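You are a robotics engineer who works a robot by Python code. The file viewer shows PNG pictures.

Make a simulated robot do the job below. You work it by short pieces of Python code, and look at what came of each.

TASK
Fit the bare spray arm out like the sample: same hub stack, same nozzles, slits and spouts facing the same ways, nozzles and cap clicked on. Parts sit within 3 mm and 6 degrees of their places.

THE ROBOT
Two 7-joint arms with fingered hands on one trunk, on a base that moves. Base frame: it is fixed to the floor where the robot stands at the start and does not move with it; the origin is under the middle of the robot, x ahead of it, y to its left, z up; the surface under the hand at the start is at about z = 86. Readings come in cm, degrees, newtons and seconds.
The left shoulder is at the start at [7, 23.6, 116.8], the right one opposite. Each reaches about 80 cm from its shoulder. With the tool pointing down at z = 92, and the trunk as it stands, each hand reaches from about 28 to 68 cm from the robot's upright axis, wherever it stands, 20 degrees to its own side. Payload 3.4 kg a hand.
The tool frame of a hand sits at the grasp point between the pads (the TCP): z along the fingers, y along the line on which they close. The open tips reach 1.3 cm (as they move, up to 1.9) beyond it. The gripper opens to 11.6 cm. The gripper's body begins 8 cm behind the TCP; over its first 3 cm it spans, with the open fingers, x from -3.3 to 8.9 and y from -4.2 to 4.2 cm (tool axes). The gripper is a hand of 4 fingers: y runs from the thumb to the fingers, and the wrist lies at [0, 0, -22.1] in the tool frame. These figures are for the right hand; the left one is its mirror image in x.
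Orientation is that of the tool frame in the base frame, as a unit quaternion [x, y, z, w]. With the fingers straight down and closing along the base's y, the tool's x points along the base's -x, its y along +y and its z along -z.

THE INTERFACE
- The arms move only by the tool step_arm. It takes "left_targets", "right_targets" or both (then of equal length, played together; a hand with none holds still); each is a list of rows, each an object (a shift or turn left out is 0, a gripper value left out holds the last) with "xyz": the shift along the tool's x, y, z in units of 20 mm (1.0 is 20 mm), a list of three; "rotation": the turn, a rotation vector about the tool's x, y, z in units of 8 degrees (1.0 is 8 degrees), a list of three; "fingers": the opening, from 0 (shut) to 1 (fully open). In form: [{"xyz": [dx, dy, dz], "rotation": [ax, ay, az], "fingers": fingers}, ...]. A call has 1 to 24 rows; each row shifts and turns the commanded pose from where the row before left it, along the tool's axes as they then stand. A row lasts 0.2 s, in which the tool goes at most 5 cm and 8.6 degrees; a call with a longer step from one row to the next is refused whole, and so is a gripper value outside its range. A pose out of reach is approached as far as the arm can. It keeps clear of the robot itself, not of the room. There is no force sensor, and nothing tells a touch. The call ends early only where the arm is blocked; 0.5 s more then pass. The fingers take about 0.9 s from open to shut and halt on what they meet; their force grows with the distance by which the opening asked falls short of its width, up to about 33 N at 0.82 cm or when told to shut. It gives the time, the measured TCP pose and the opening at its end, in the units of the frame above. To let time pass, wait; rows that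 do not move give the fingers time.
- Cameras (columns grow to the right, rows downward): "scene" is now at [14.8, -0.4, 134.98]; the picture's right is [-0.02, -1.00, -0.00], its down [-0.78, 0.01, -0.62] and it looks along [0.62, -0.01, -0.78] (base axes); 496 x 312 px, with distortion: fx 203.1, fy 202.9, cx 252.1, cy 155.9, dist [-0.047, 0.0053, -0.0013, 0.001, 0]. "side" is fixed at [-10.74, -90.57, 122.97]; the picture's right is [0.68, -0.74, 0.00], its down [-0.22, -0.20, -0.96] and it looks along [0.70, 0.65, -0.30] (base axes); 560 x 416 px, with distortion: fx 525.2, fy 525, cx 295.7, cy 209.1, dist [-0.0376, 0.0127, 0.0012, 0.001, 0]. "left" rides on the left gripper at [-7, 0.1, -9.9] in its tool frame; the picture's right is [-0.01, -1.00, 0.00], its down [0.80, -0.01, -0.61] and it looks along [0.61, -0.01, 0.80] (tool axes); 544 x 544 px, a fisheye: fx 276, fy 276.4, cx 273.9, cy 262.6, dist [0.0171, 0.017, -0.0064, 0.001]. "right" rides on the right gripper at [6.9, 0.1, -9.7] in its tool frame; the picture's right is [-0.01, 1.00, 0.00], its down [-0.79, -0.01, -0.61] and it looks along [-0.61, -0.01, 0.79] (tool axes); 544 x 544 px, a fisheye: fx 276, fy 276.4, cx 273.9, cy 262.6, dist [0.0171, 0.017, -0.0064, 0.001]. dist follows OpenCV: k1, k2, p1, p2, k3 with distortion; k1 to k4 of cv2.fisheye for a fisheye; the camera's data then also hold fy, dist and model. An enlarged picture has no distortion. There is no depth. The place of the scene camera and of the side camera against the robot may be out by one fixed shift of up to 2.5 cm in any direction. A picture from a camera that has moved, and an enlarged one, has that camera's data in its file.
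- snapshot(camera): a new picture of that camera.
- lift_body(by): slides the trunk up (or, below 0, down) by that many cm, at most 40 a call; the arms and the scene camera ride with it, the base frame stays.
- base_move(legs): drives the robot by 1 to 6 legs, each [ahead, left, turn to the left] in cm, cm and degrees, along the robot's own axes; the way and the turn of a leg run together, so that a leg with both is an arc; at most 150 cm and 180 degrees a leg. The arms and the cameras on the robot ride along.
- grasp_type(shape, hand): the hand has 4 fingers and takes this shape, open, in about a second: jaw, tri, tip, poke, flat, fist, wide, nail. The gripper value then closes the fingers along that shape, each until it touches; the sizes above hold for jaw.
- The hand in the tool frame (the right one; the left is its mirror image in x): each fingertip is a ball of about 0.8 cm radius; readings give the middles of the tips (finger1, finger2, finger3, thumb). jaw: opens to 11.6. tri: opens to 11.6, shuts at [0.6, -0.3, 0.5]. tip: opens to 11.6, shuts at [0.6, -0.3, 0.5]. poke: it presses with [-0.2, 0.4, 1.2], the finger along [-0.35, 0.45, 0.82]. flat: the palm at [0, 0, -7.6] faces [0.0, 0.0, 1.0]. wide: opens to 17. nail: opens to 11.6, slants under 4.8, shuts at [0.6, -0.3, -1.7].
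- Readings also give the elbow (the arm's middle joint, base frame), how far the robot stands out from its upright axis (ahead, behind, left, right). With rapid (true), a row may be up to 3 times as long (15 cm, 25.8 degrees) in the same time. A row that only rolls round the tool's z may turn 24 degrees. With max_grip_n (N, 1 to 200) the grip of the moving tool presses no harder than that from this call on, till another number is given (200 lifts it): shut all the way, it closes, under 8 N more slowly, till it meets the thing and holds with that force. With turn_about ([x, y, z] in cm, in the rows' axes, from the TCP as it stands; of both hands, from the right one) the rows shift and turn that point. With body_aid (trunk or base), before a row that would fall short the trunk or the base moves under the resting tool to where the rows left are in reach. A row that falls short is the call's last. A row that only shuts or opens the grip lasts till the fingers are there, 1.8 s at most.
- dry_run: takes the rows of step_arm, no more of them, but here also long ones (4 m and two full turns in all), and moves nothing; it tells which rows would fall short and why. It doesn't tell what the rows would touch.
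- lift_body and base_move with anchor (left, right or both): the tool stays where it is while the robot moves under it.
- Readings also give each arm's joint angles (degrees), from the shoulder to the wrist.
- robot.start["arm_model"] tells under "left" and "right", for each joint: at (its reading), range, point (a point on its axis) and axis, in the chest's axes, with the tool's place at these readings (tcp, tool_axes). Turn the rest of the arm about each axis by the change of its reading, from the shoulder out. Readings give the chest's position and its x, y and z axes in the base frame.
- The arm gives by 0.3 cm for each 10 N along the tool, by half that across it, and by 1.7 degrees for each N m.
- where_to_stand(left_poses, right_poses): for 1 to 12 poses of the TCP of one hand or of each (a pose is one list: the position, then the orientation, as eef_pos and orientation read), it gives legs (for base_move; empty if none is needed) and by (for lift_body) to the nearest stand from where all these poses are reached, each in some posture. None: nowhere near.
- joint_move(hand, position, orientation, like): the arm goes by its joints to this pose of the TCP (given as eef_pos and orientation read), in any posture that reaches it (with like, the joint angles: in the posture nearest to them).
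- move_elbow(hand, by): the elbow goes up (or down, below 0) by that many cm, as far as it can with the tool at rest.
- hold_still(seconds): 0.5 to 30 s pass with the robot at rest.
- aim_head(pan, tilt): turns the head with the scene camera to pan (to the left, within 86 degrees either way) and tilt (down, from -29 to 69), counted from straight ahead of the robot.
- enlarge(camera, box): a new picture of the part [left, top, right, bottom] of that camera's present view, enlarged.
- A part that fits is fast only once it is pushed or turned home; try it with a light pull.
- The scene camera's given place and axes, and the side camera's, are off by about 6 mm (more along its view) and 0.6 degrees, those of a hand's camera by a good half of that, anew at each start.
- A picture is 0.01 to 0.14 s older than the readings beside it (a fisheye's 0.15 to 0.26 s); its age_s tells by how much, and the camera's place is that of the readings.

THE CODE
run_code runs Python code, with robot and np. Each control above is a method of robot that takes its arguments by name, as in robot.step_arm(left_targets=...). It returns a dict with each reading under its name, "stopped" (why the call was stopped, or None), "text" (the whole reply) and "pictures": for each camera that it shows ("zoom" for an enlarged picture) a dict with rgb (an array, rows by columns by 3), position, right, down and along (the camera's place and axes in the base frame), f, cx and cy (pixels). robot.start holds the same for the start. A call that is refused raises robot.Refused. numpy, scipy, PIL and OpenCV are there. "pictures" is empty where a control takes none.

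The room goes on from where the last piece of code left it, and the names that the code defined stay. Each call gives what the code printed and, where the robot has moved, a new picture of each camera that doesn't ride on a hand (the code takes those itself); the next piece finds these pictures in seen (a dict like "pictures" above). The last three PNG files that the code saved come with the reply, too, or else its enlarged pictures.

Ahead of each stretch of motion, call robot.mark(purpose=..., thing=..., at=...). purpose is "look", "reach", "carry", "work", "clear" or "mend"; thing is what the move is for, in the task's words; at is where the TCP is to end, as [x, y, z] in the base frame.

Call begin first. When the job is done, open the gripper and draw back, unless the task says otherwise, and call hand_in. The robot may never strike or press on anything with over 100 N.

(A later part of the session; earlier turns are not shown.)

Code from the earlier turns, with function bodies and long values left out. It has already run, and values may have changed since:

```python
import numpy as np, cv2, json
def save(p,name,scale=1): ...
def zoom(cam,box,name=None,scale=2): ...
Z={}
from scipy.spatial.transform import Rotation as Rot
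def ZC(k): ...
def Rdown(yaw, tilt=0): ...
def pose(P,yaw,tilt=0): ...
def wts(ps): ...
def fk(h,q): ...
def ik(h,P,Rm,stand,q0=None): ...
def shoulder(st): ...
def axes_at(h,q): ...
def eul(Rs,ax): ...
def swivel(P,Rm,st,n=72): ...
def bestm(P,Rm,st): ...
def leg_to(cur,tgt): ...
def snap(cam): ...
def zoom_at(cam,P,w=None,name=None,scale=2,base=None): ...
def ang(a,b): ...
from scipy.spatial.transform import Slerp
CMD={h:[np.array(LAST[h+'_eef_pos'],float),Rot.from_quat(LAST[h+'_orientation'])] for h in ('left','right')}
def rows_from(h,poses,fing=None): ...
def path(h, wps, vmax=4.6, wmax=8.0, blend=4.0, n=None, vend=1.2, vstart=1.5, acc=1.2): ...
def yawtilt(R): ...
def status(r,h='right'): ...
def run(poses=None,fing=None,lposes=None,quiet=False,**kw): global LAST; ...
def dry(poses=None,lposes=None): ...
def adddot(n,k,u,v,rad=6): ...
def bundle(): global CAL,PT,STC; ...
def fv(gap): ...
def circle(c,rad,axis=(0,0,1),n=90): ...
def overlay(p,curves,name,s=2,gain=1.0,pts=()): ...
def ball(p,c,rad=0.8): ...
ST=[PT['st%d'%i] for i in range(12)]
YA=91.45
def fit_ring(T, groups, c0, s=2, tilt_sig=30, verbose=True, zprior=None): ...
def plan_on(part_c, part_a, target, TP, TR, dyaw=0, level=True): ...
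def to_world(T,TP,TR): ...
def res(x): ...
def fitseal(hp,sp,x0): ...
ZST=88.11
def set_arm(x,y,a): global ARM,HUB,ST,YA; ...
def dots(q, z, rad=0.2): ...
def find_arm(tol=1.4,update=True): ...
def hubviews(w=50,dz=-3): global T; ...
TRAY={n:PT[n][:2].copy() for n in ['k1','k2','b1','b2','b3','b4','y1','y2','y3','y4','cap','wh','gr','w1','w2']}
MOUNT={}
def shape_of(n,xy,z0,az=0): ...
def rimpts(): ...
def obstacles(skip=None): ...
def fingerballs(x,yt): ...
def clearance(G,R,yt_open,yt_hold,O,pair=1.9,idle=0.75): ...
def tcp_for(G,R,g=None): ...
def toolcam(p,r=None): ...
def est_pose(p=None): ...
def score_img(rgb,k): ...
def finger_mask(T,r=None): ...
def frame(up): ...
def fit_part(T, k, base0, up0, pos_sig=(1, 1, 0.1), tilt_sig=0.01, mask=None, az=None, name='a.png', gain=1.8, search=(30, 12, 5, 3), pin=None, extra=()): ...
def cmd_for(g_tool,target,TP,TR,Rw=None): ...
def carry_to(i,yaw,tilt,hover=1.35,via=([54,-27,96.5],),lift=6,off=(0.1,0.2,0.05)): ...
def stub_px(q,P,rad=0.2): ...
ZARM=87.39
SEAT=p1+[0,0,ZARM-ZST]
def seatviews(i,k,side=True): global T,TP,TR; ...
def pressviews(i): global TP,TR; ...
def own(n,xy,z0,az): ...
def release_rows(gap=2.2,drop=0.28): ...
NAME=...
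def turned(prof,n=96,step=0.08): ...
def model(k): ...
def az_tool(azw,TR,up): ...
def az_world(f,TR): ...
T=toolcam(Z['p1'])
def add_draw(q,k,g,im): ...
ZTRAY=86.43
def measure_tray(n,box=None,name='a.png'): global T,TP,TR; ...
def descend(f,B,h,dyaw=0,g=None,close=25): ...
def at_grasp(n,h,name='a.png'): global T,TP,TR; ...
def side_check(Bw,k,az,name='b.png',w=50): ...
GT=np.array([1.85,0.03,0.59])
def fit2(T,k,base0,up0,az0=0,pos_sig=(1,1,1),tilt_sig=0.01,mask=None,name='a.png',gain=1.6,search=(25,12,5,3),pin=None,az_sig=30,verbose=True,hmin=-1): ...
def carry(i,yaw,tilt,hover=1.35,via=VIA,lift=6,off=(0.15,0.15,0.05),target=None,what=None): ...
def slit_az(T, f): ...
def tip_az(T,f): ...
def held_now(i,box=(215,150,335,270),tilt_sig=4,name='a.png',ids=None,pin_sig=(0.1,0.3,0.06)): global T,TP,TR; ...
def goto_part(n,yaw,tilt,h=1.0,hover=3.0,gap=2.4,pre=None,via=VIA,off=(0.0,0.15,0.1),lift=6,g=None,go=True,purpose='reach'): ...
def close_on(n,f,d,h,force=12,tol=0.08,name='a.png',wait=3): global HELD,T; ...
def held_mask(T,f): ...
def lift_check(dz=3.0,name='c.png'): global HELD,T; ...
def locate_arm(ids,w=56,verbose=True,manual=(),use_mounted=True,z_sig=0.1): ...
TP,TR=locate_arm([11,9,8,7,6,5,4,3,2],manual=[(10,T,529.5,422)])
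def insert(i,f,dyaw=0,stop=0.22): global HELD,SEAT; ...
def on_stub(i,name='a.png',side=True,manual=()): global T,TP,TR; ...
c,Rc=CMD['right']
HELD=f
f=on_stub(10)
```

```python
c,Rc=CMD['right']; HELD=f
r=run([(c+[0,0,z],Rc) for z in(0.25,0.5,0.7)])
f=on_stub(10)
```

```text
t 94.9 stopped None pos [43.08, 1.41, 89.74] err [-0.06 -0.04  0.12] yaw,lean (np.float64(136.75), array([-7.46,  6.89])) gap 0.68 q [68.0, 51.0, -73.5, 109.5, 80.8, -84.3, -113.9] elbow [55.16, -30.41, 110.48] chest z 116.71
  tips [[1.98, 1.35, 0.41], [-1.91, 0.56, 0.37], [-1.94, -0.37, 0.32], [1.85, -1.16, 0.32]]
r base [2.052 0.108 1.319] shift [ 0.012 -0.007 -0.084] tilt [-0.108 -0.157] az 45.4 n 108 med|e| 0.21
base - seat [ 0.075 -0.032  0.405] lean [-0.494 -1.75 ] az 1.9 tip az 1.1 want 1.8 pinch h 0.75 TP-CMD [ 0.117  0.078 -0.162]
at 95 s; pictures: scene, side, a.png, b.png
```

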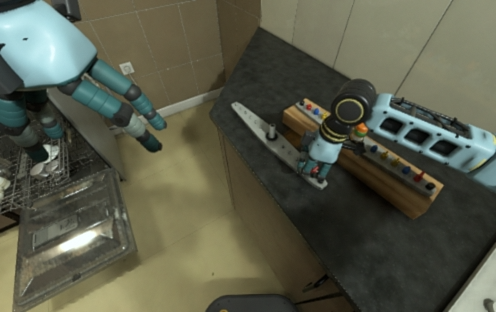

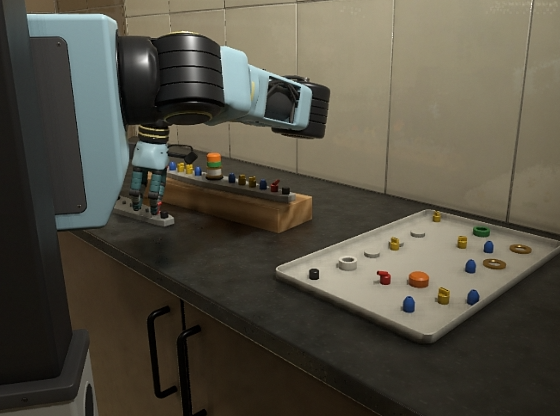

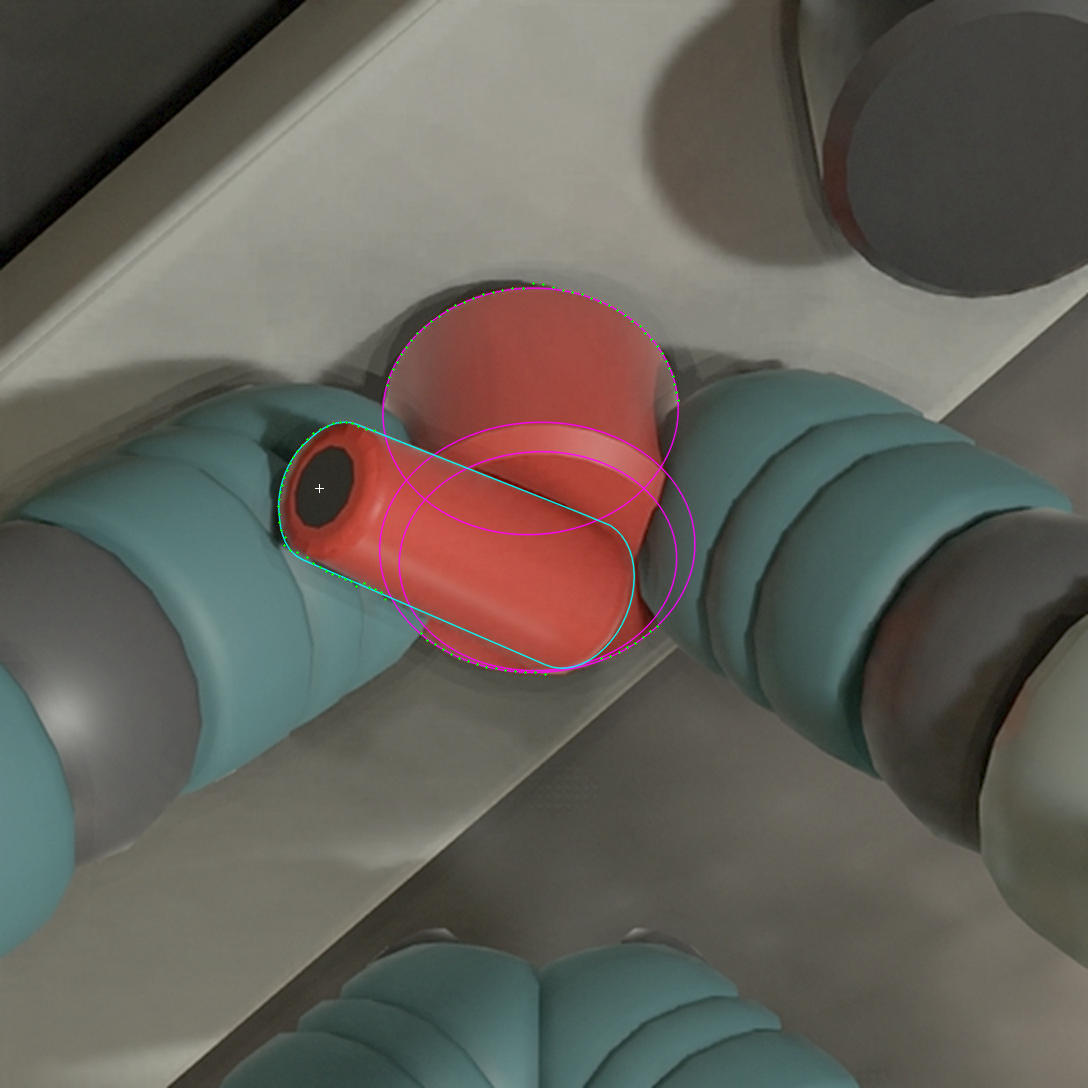

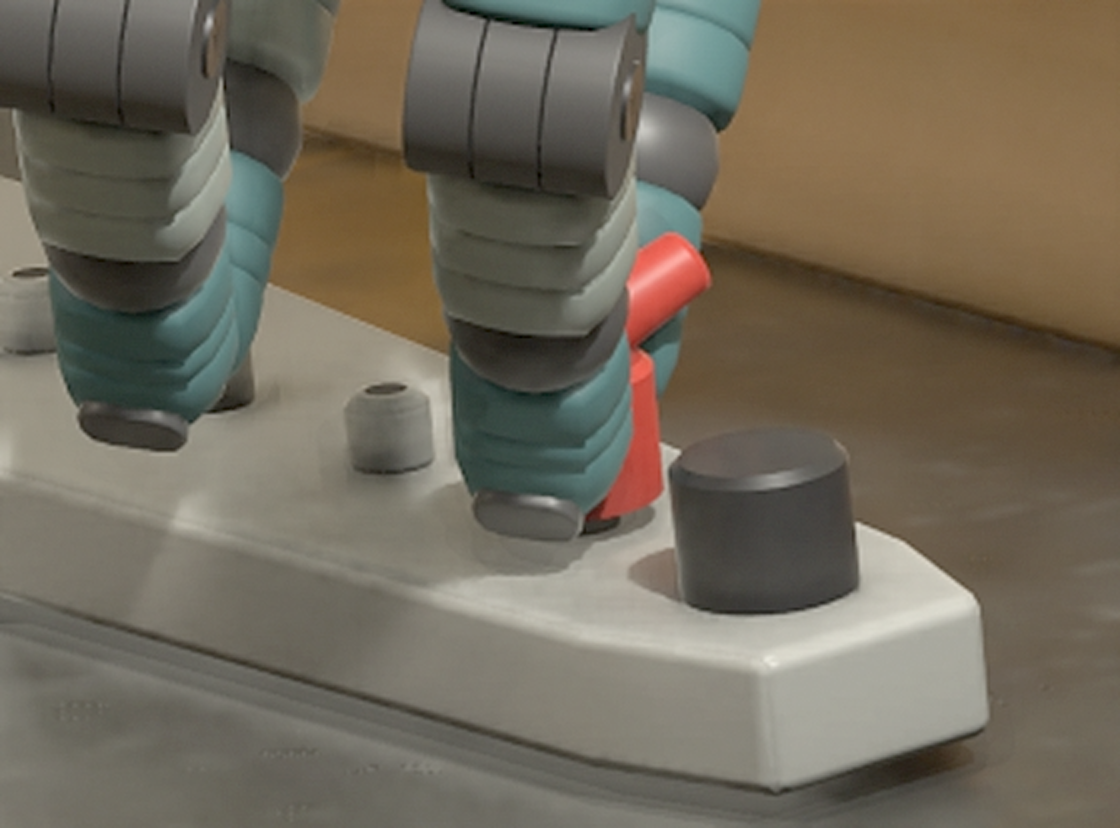

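```python
c,Rc=CMD['right']; c=c-[0,0,0.27]; OFF=np.array([0.08,0.08,0.1])
R2_=Rdown(YA+90,4); Gc=lambda h,R: tcp_for([*ST[10][:2],ZARM+h],R,GT)-OFF
pre=[(c,Rc),(c,Rc),(c,Rc),(c+[0,0,0.4],Rc)]; fg=[None,fv(1.8),fv(2.1),fv(2.1)]
pre+=[(Gc(2.4,Rc),Rc),(Gc(3.5,Rc),Rc)]; fg+=[None,None]
sl=Slerp([0,1],Rot.concatenate([Rc,R2_]))
for k,(s,h) in enumerate(zip(np.linspace(0,1,7)[1:],(3.9,4.0,4.0,3.9,3.7,3.4))): pre.append((Gc(h,sl(s)),sl(s))); fg.append(fv([1.6,1.0,0.5,0.35,0.35,0.35][k]))
pre.append((Gc(3.0,R2_),R2_)); fg.append(None)
d=dry(pre)
if 'every row' in d['text']:
    r=run(pre,fg,max_grip_n=200)
    TP,TR=locate_arm([11,9,8,7,6]); print(TP+TR.apply(GT)-[*ST[10][:2],ZARM],TP-CMD['right'][0])
    Z['p4']=zoom('right',[215,150,335,270]); overlay(Z['p4'],[],'a.png',gain=1.6)
    Z['d8']=zoom_at('side',ST[10]+[0,0,.5],50); overlay(Z['d8'],[],'b.png',gain=1.6)
```

```text
every row is in reach
right fingertips at the last pose, as now bent (base frame): [[44.4, -1.1, 90.6], [40.6, -0.5, 90.9], [40.6, 0.5, 90.9], [44.3, 1.4, 90.7]]
t 98.7 stopped None pos [42.47, 0.24, 91.14] err [-0.05  0.09  0.13] yaw,lean (np.float64(-177.93), array([-3.67, -0.07])) gap 0.46 q [73.5, 47.3, -76.8, 108.8, 83.0, -92.7, -155.2] elbow [54.92, -28.36, 111.63] chest z 116.67
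  tips [[1.85, 1.0, 0.42], [-1.89, 0.99, 0.39], [-1.86, -0.97, 0.38], [1.83, -0.98, 0.48]]
marks [(11, 'k', 0.51), (9, 0.91, 0.37), (8, 0.89, 0.35), (7, 0.88, 0.36), (6, 0.82, 0.39)] used [(11, 0.011), (9, 0.001), (8, 0.003), (7, 0.001), (6, 0.001)] dpose [ 0.15   0.047  0.03  -0.076  0.005  0.525]
[-0.038  0.03   3.06 ] [0.038 0.12  0.152]
at 99 s; pictures: scene, side, a.png, b.png
```

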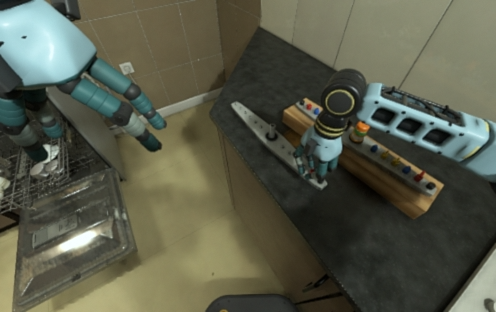

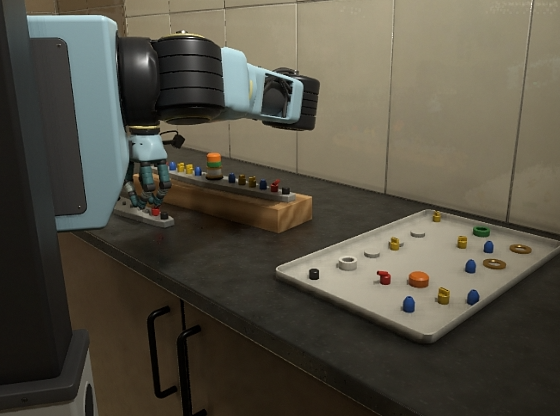

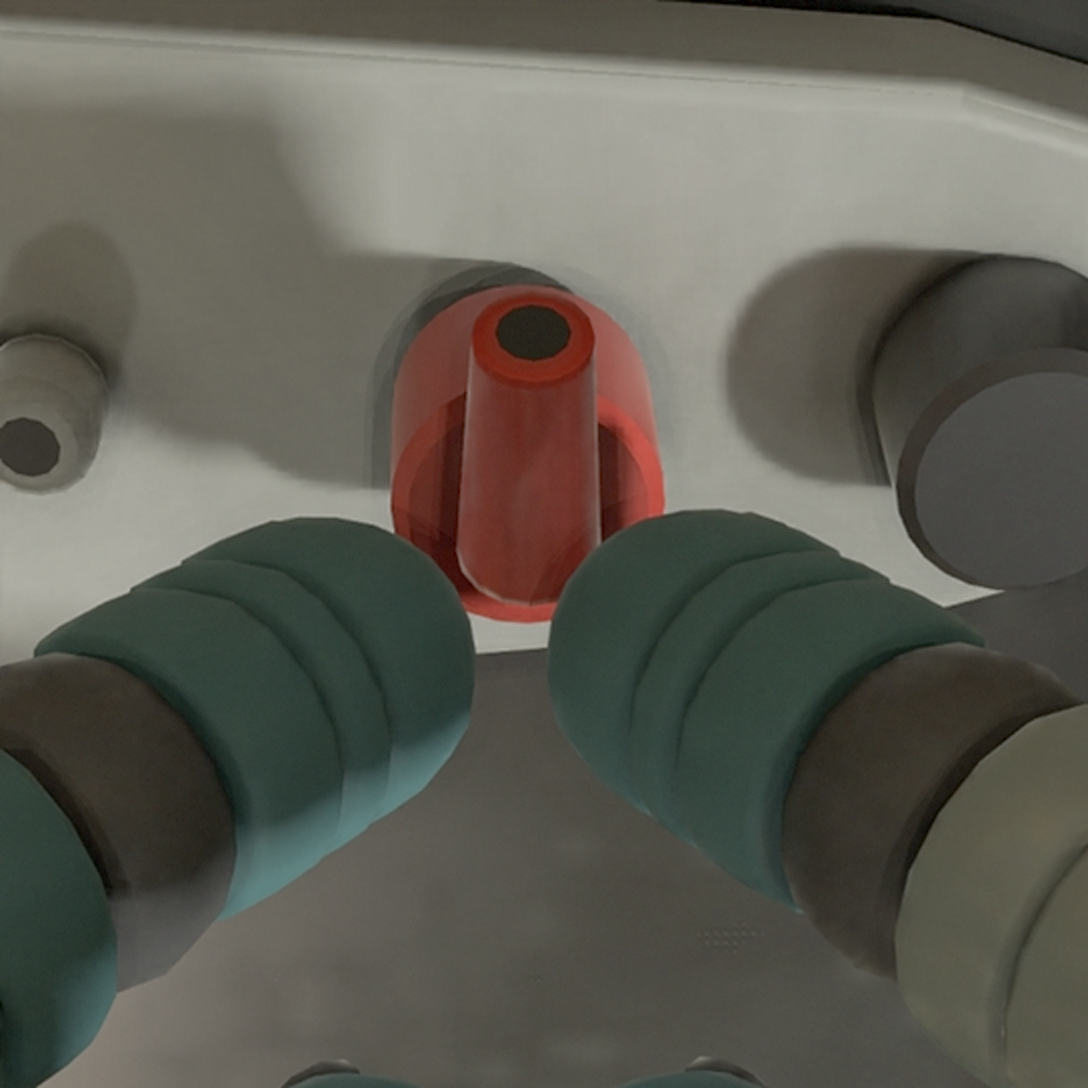

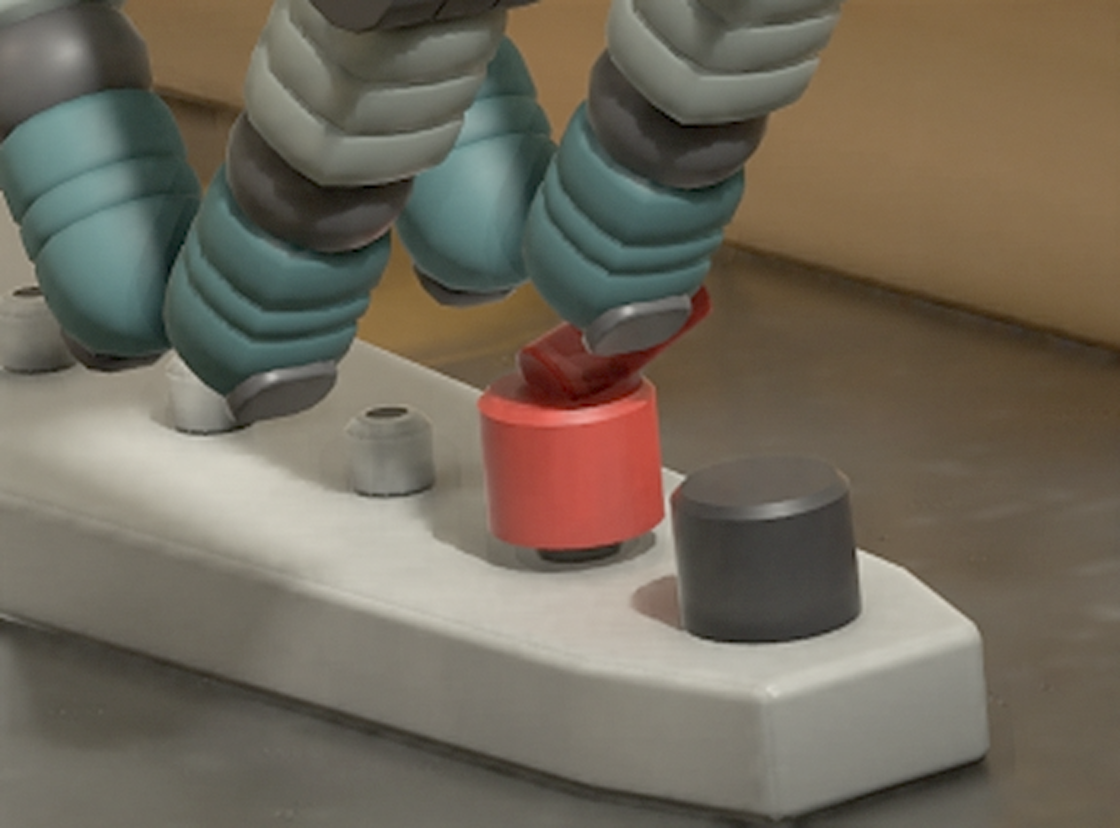

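```python
import inspect
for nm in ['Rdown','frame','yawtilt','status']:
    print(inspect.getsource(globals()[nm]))
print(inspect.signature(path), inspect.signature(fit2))
pressviews(10)
save(snap('right'),'c.png',2)
```

```text
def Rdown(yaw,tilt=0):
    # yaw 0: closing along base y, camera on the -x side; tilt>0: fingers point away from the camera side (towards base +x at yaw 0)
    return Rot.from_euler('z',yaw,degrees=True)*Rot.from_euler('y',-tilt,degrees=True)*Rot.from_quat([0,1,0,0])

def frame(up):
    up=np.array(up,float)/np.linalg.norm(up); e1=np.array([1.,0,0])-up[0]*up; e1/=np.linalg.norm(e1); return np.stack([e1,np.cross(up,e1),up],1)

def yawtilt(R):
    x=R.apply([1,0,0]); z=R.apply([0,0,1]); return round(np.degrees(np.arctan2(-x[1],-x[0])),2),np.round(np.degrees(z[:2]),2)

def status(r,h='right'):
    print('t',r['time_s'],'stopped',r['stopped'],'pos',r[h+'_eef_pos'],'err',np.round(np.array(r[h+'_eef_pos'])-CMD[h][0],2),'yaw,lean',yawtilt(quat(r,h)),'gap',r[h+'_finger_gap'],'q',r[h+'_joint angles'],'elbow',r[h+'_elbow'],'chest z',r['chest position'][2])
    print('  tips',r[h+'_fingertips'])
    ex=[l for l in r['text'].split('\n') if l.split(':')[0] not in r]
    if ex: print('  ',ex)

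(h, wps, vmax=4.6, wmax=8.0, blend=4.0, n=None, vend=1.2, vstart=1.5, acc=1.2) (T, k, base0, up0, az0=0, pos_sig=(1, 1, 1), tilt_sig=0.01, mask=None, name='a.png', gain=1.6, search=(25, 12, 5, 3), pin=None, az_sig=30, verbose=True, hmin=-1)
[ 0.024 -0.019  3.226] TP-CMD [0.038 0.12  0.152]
at 99 s; pictures: a.png, b.png, c.png
```

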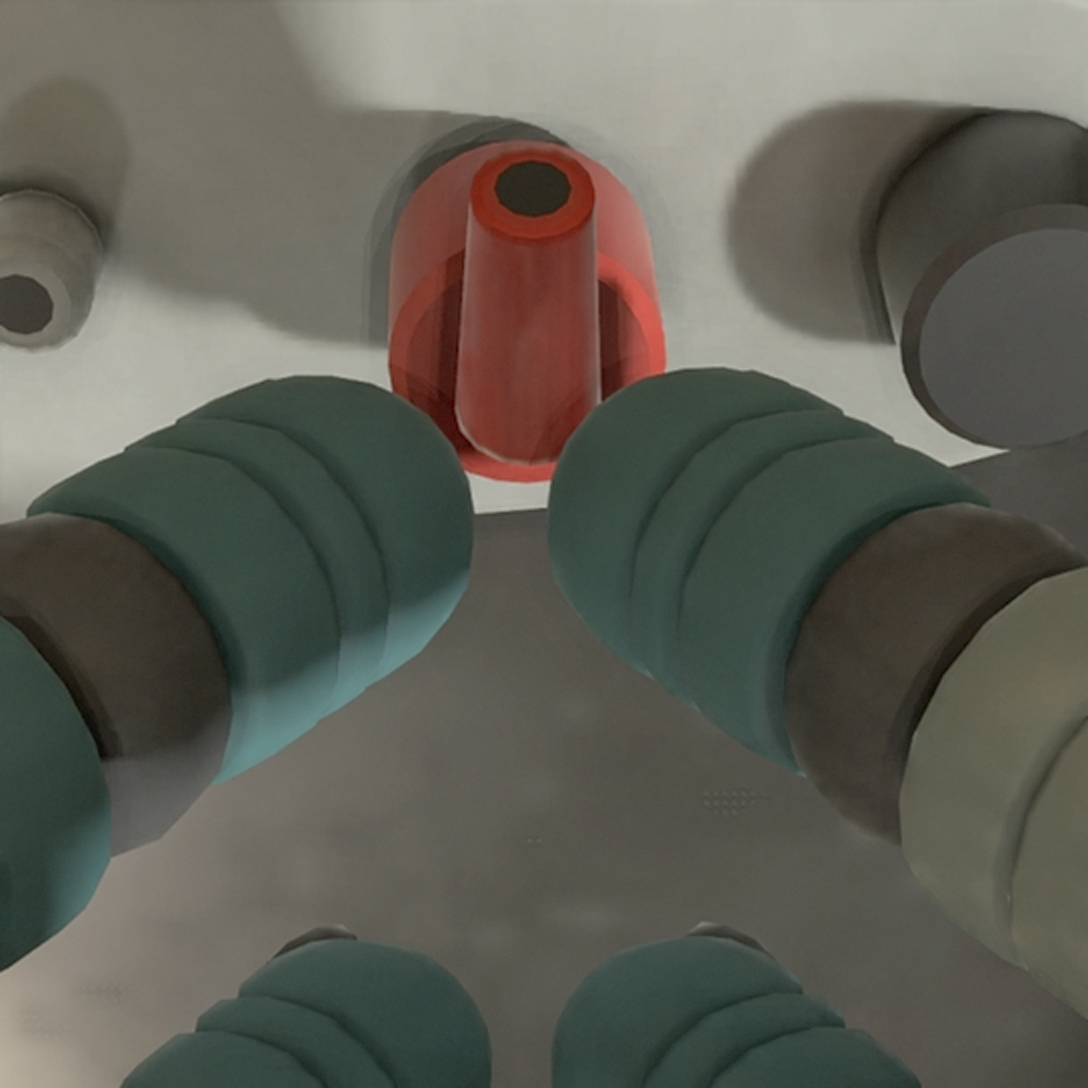

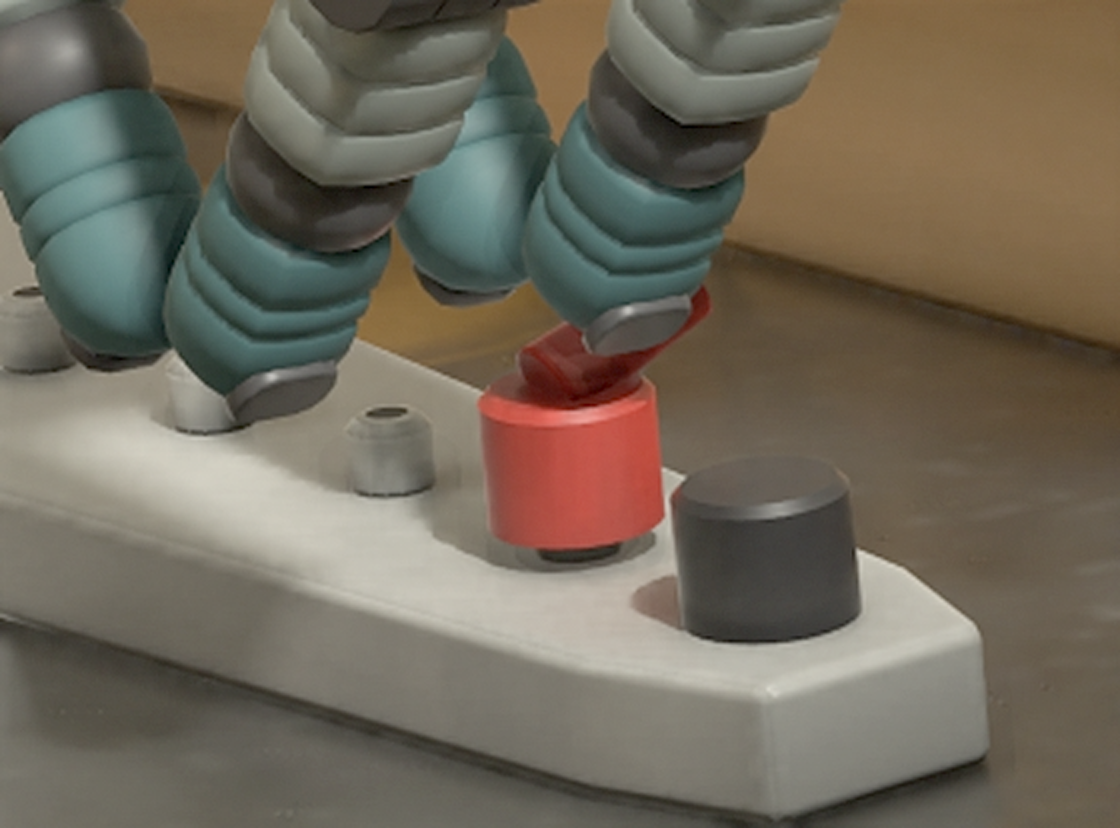

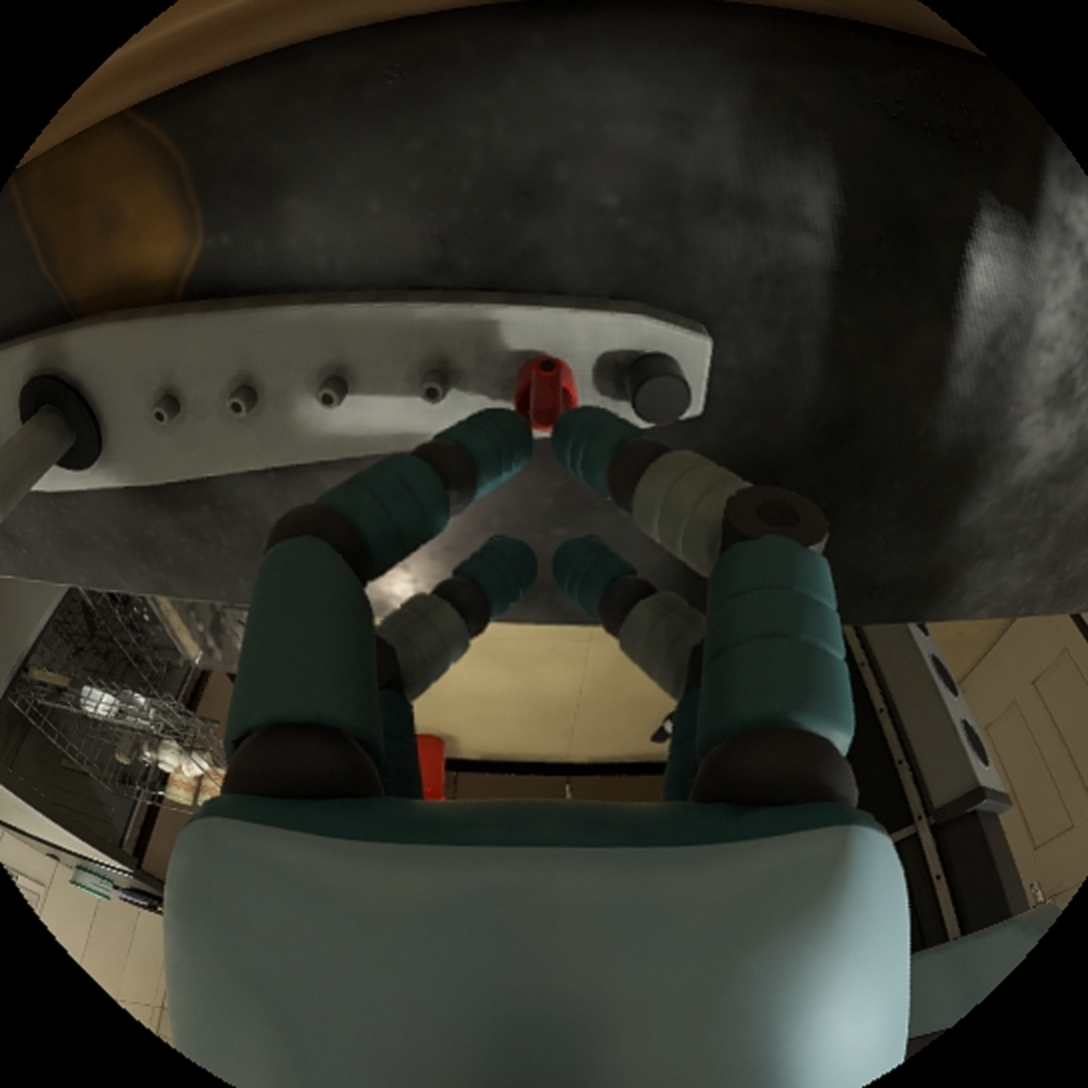

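```python
c,Rc=CMD['right']; c=c+[0.02,-0.08,0]
robot.mark(purpose='work',thing='red spout nozzle, pressed home',at=[float(x) for x in c-[0,0,1.0]])
run([(c-[0,0,z],Rc) for z in (0.3,0.6,0.9,1.2,1.5,1.75)])
pressviews(10)
```

```text
t 100.5 stopped None pos [42.38, 0.22, 89.77] err [-0.16  0.15  0.51] yaw,lean (np.float64(-178.04), array([-3.44,  0.29])) gap 0.4 q [72.2, 47.4, -77.6, 108.4, 81.3, -91.2, -155.5] elbow [54.58, -28.38, 111.0] chest z 116.61
  tips [[1.85, 1.0, 0.42], [-1.89, 0.99, 0.39], [-1.86, -0.97, 0.38], [1.9, -1.06, 0.51]]
[ 0.127 -0.067  1.791] TP-CMD [0.118 0.137 0.456]
at 101 s; pictures: scene, side, a.png, b.png
```

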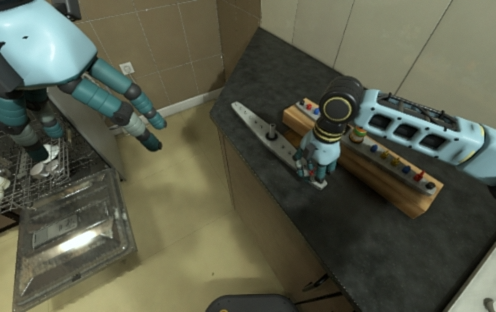

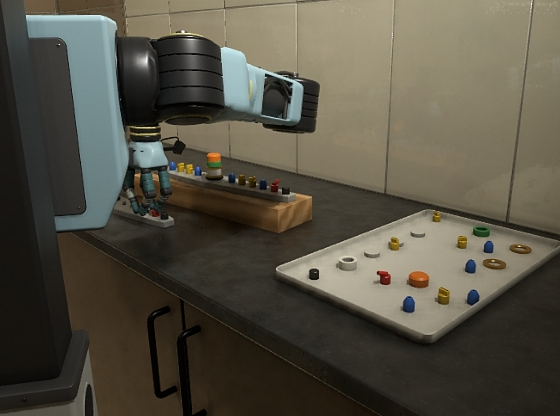

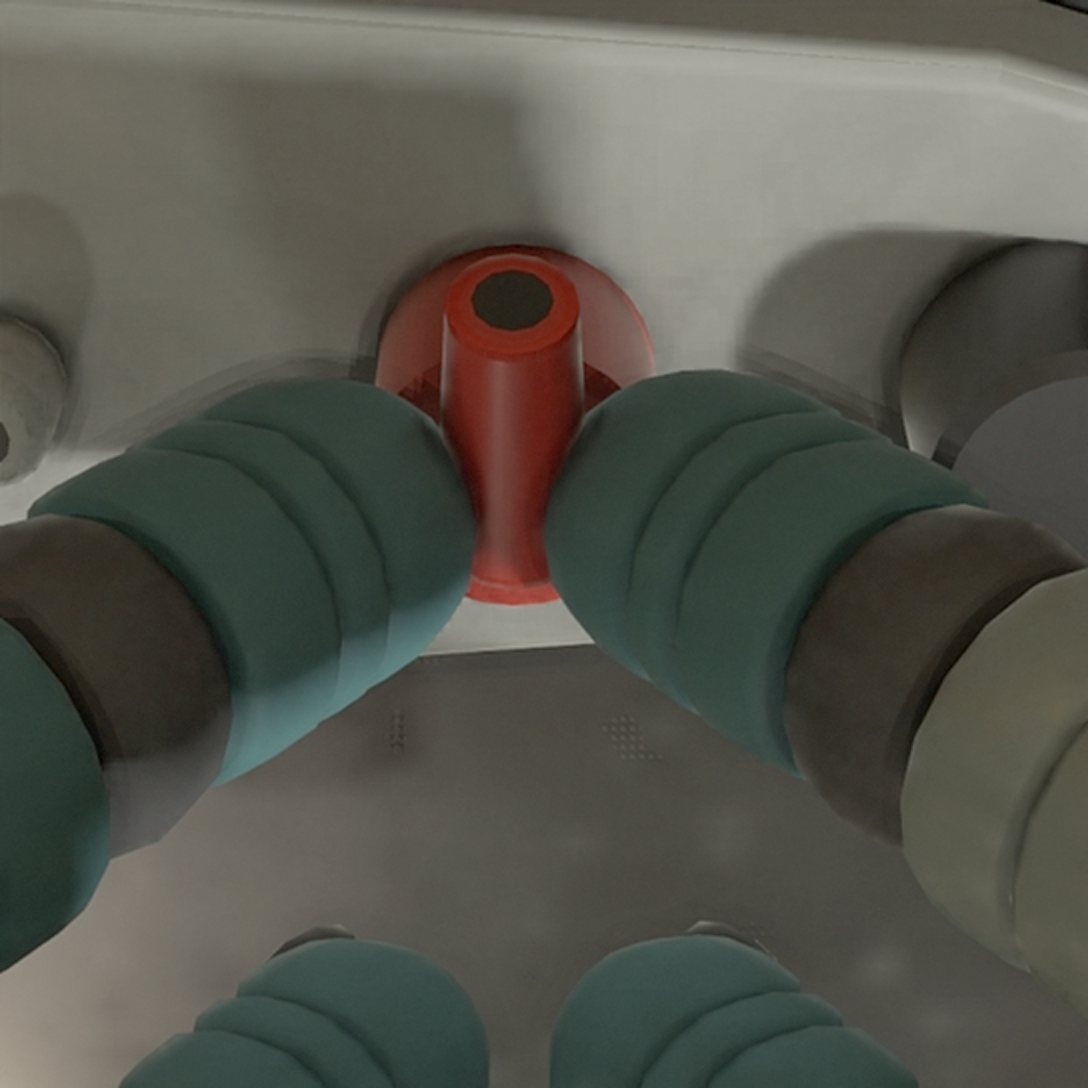

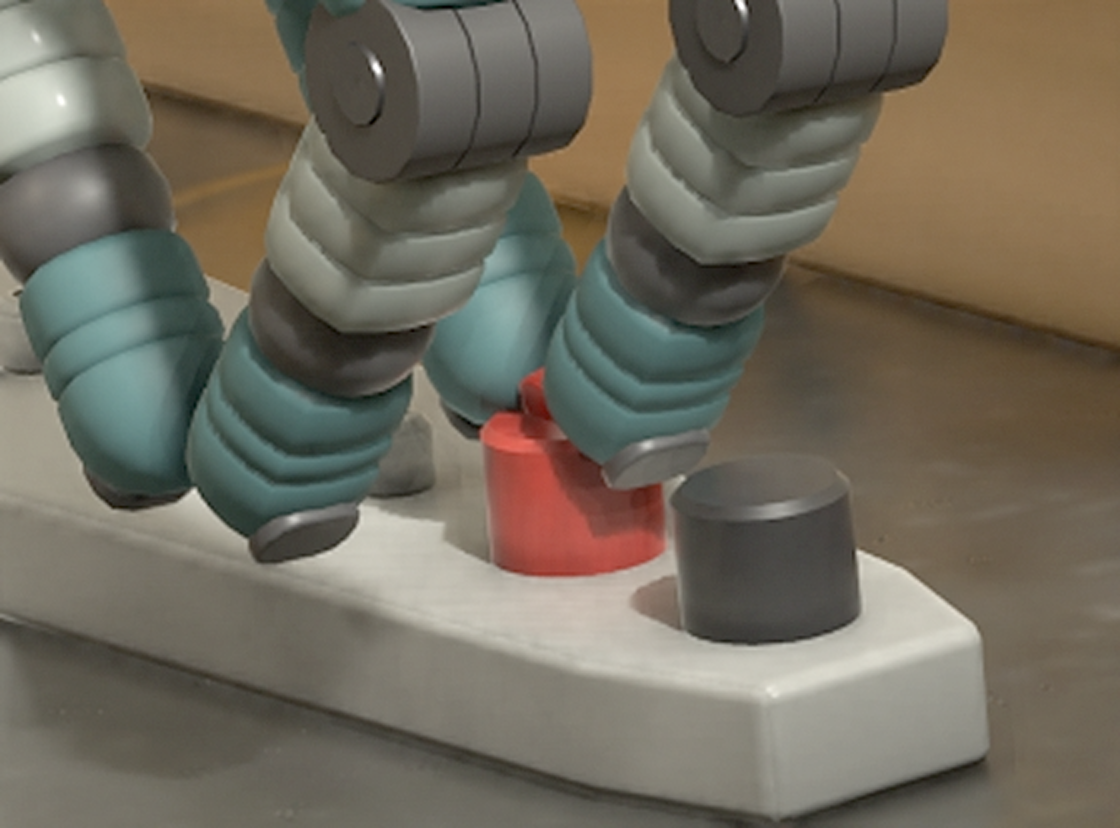

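```python
c,Rc=CMD['right']
Z['r_before']=Z['d8']
run([(c-[0,0,z],Rc) for z in (0.25,0.5,0.7)])
pressviews(10)
```

```text
t 101.4 stopped None pos [42.65, 0.16, 89.56] err [0.11 0.09 1.  ] yaw,lean (np.float64(-178.04), array([-2.98,  0.29])) gap 0.53 q [72.0, 47.2, -77.7, 108.2, 80.7, -91.0, -155.5] elbow [54.87, -28.79, 110.92] chest z 116.67
  tips [[1.85, 1.0, 0.42], [-1.89, 0.99, 0.39], [-1.86, -0.97, 0.38], [1.86, -1.04, 0.45]]
[ 0.135 -0.079  1.725] TP-CMD [0.122 0.122 1.077]
at 101 s; pictures: scene, side, a.png, b.png
```

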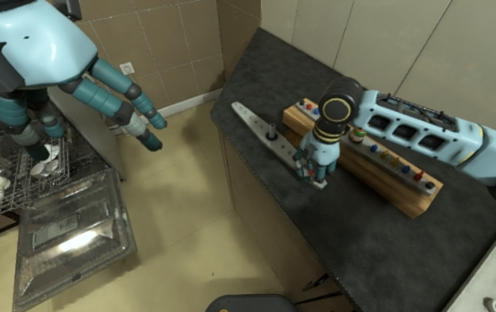

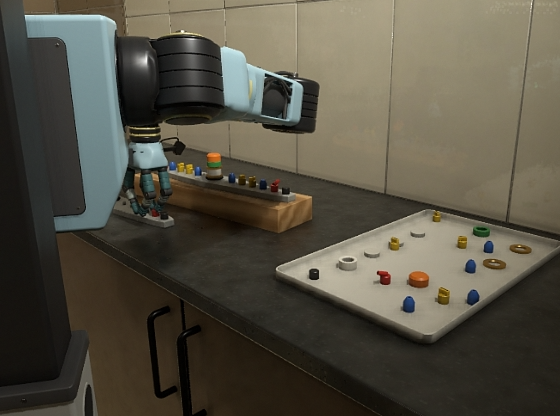

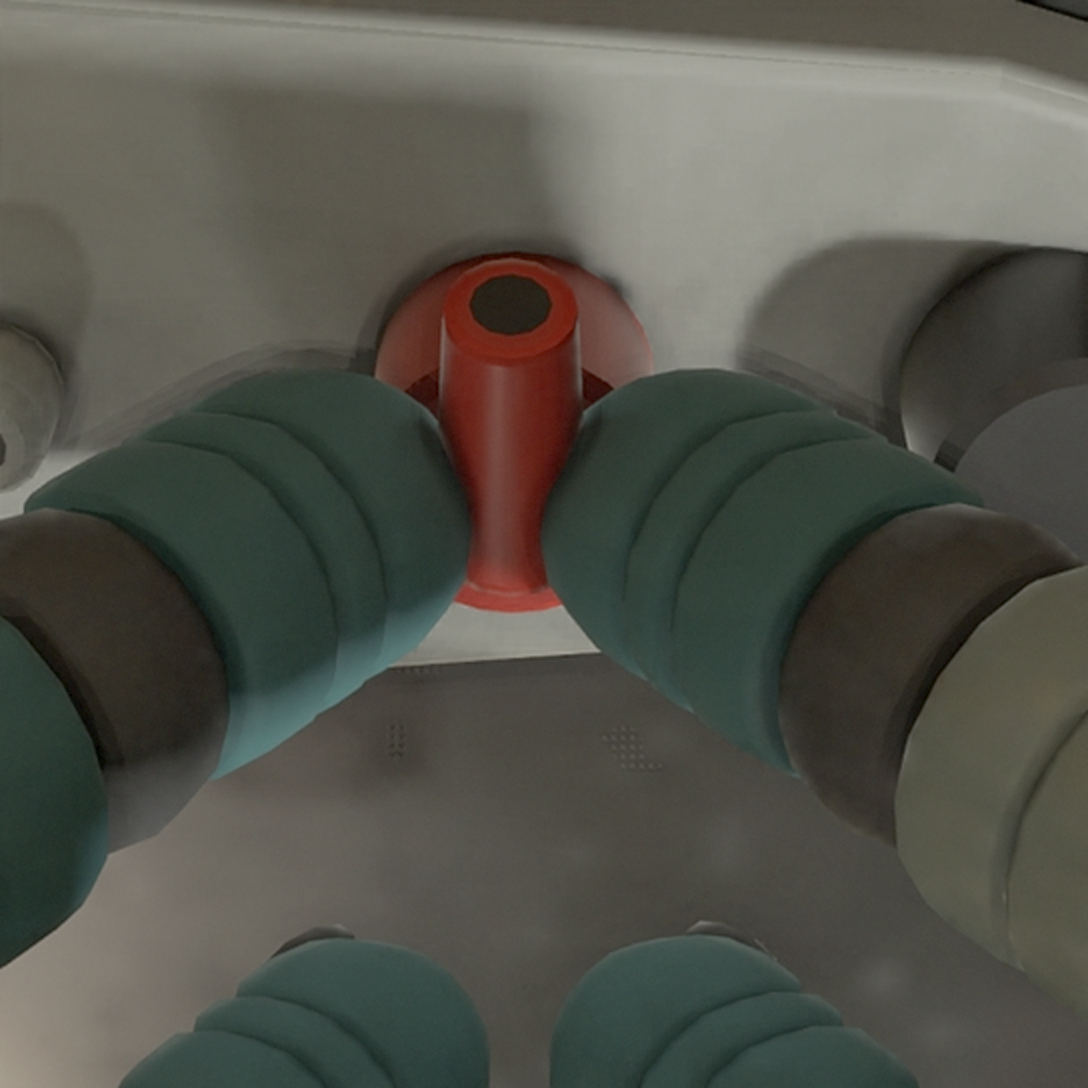

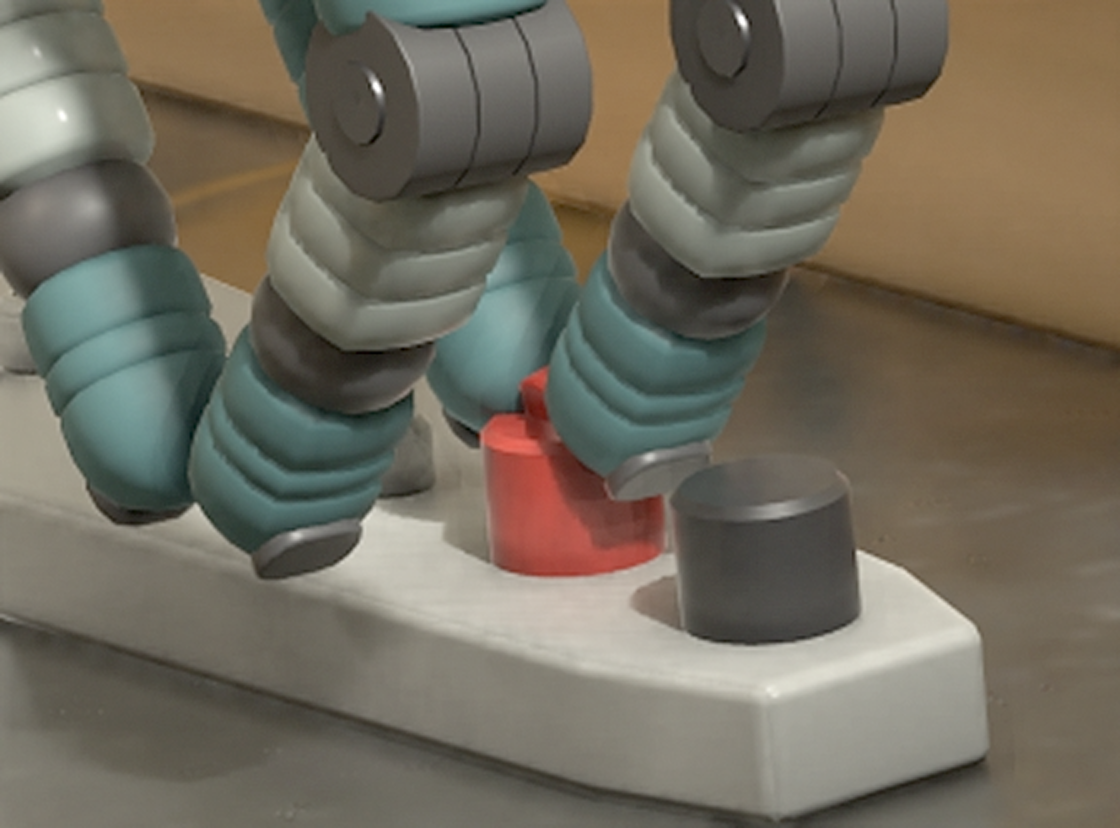

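```python
MOUNT[10]='r2'; del TRAY['r2']
O=obstacles('b4')
for yaw in (30,45,60):
    print('pick',yaw,[clearance([*TRAY['b4'],ZTRAY+0.95],Rdown(yaw,t),2.05,1.55,O) for t in (10,15)])
O=obstacles(9)
for yaw in (45,60,75,92):
    print('place',yaw,[clearance([*ST[9][:2],ZARM+0.95],Rdown(yaw,t),1.95,1.55,O) for t in (10,15)])
c,Rc=CMD['right']
pre=([(c+[0,0,z],Rc) for z in (0.6,1.3,2.2,3.4)],[None]*4)
print(goto_part('b4',45,10,h=0.95,pre=pre,lift=4,go=False))
```

```text
pick 30 [(0.64, 'y3'), (0.75, 'y3')]
pick 45 [(0.56, 'y3'), (0.61, 'y3')]
pick 60 [(-0.37, 'y3'), (-0.3, 'y3')]
place 45 [(-0.13, 'r2'), (-0.26, 'r2')]
place 60 [(0.41, 'st8'), (0.42, 'r2')]
place 75 [(0.22, 'st8'), (0.39, 'st8')]
place 92 [(0.31, 'st8'), (0.56, 'st8')]
ok 22
True
at 101 s; pictures: scene, side
```

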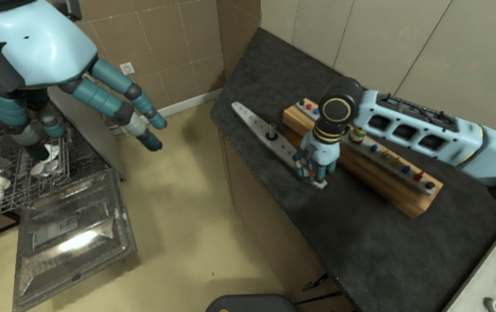

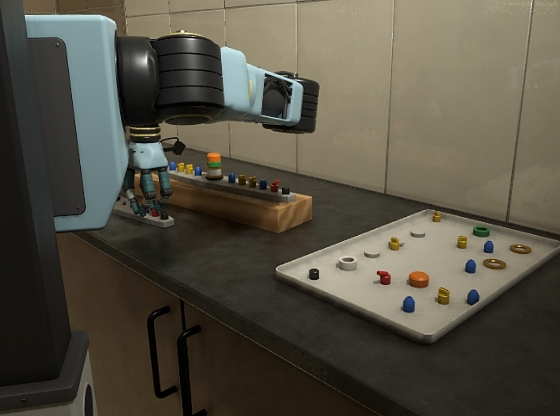

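```python
robot.mark(purpose='clear',thing='red spout nozzle',at=[float(x) for x in CMD['right'][0]+[0,0,3.4]])
goto_part('b4',42,15,h=0.95,pre=pre,lift=4)
f,B=measure_tray('b4')
Z['d8']=zoom_at('side',ST[10]+[0,0,.5],50); overlay(Z['d8'],[],'b.png',gain=1.6)
find_arm(update=False)
```

```text
t 108.0 stopped None pos [74.94, -56.46, 91.44] err [ 0.04 -0.02  0.11] yaw,lean (np.float64(42.21), array([11.01,  9.97])) gap 2.47 q [79.6, 126.9, -96.7, 75.7, 110.1, -65.5, -131.3] elbow [40.84, -59.69, 118.94] chest z 116.87
  tips [[1.9, 1.93, 0.41], [-1.87, 2.04, 0.57], [-1.84, -2.01, 0.39], [1.97, -1.94, 0.35]]
b base [2.72  0.186 4.222] shift [-0.034 -0.003  0.154] tilt [ 0. -0.] az 137.9 n 119 med|e| 0.46
b4 at [ 73.687 -57.334  86.584] az 0.0 TP-CMD [ 0.051 -0.005  0.037]
arm [43.832 17.586  1.805] from stubs [0, 1, 2, 3, 4, 5, 6, 7, 8, 9] median res 0.011
at 108 s; pictures: scene, side, a.png, b.png
```

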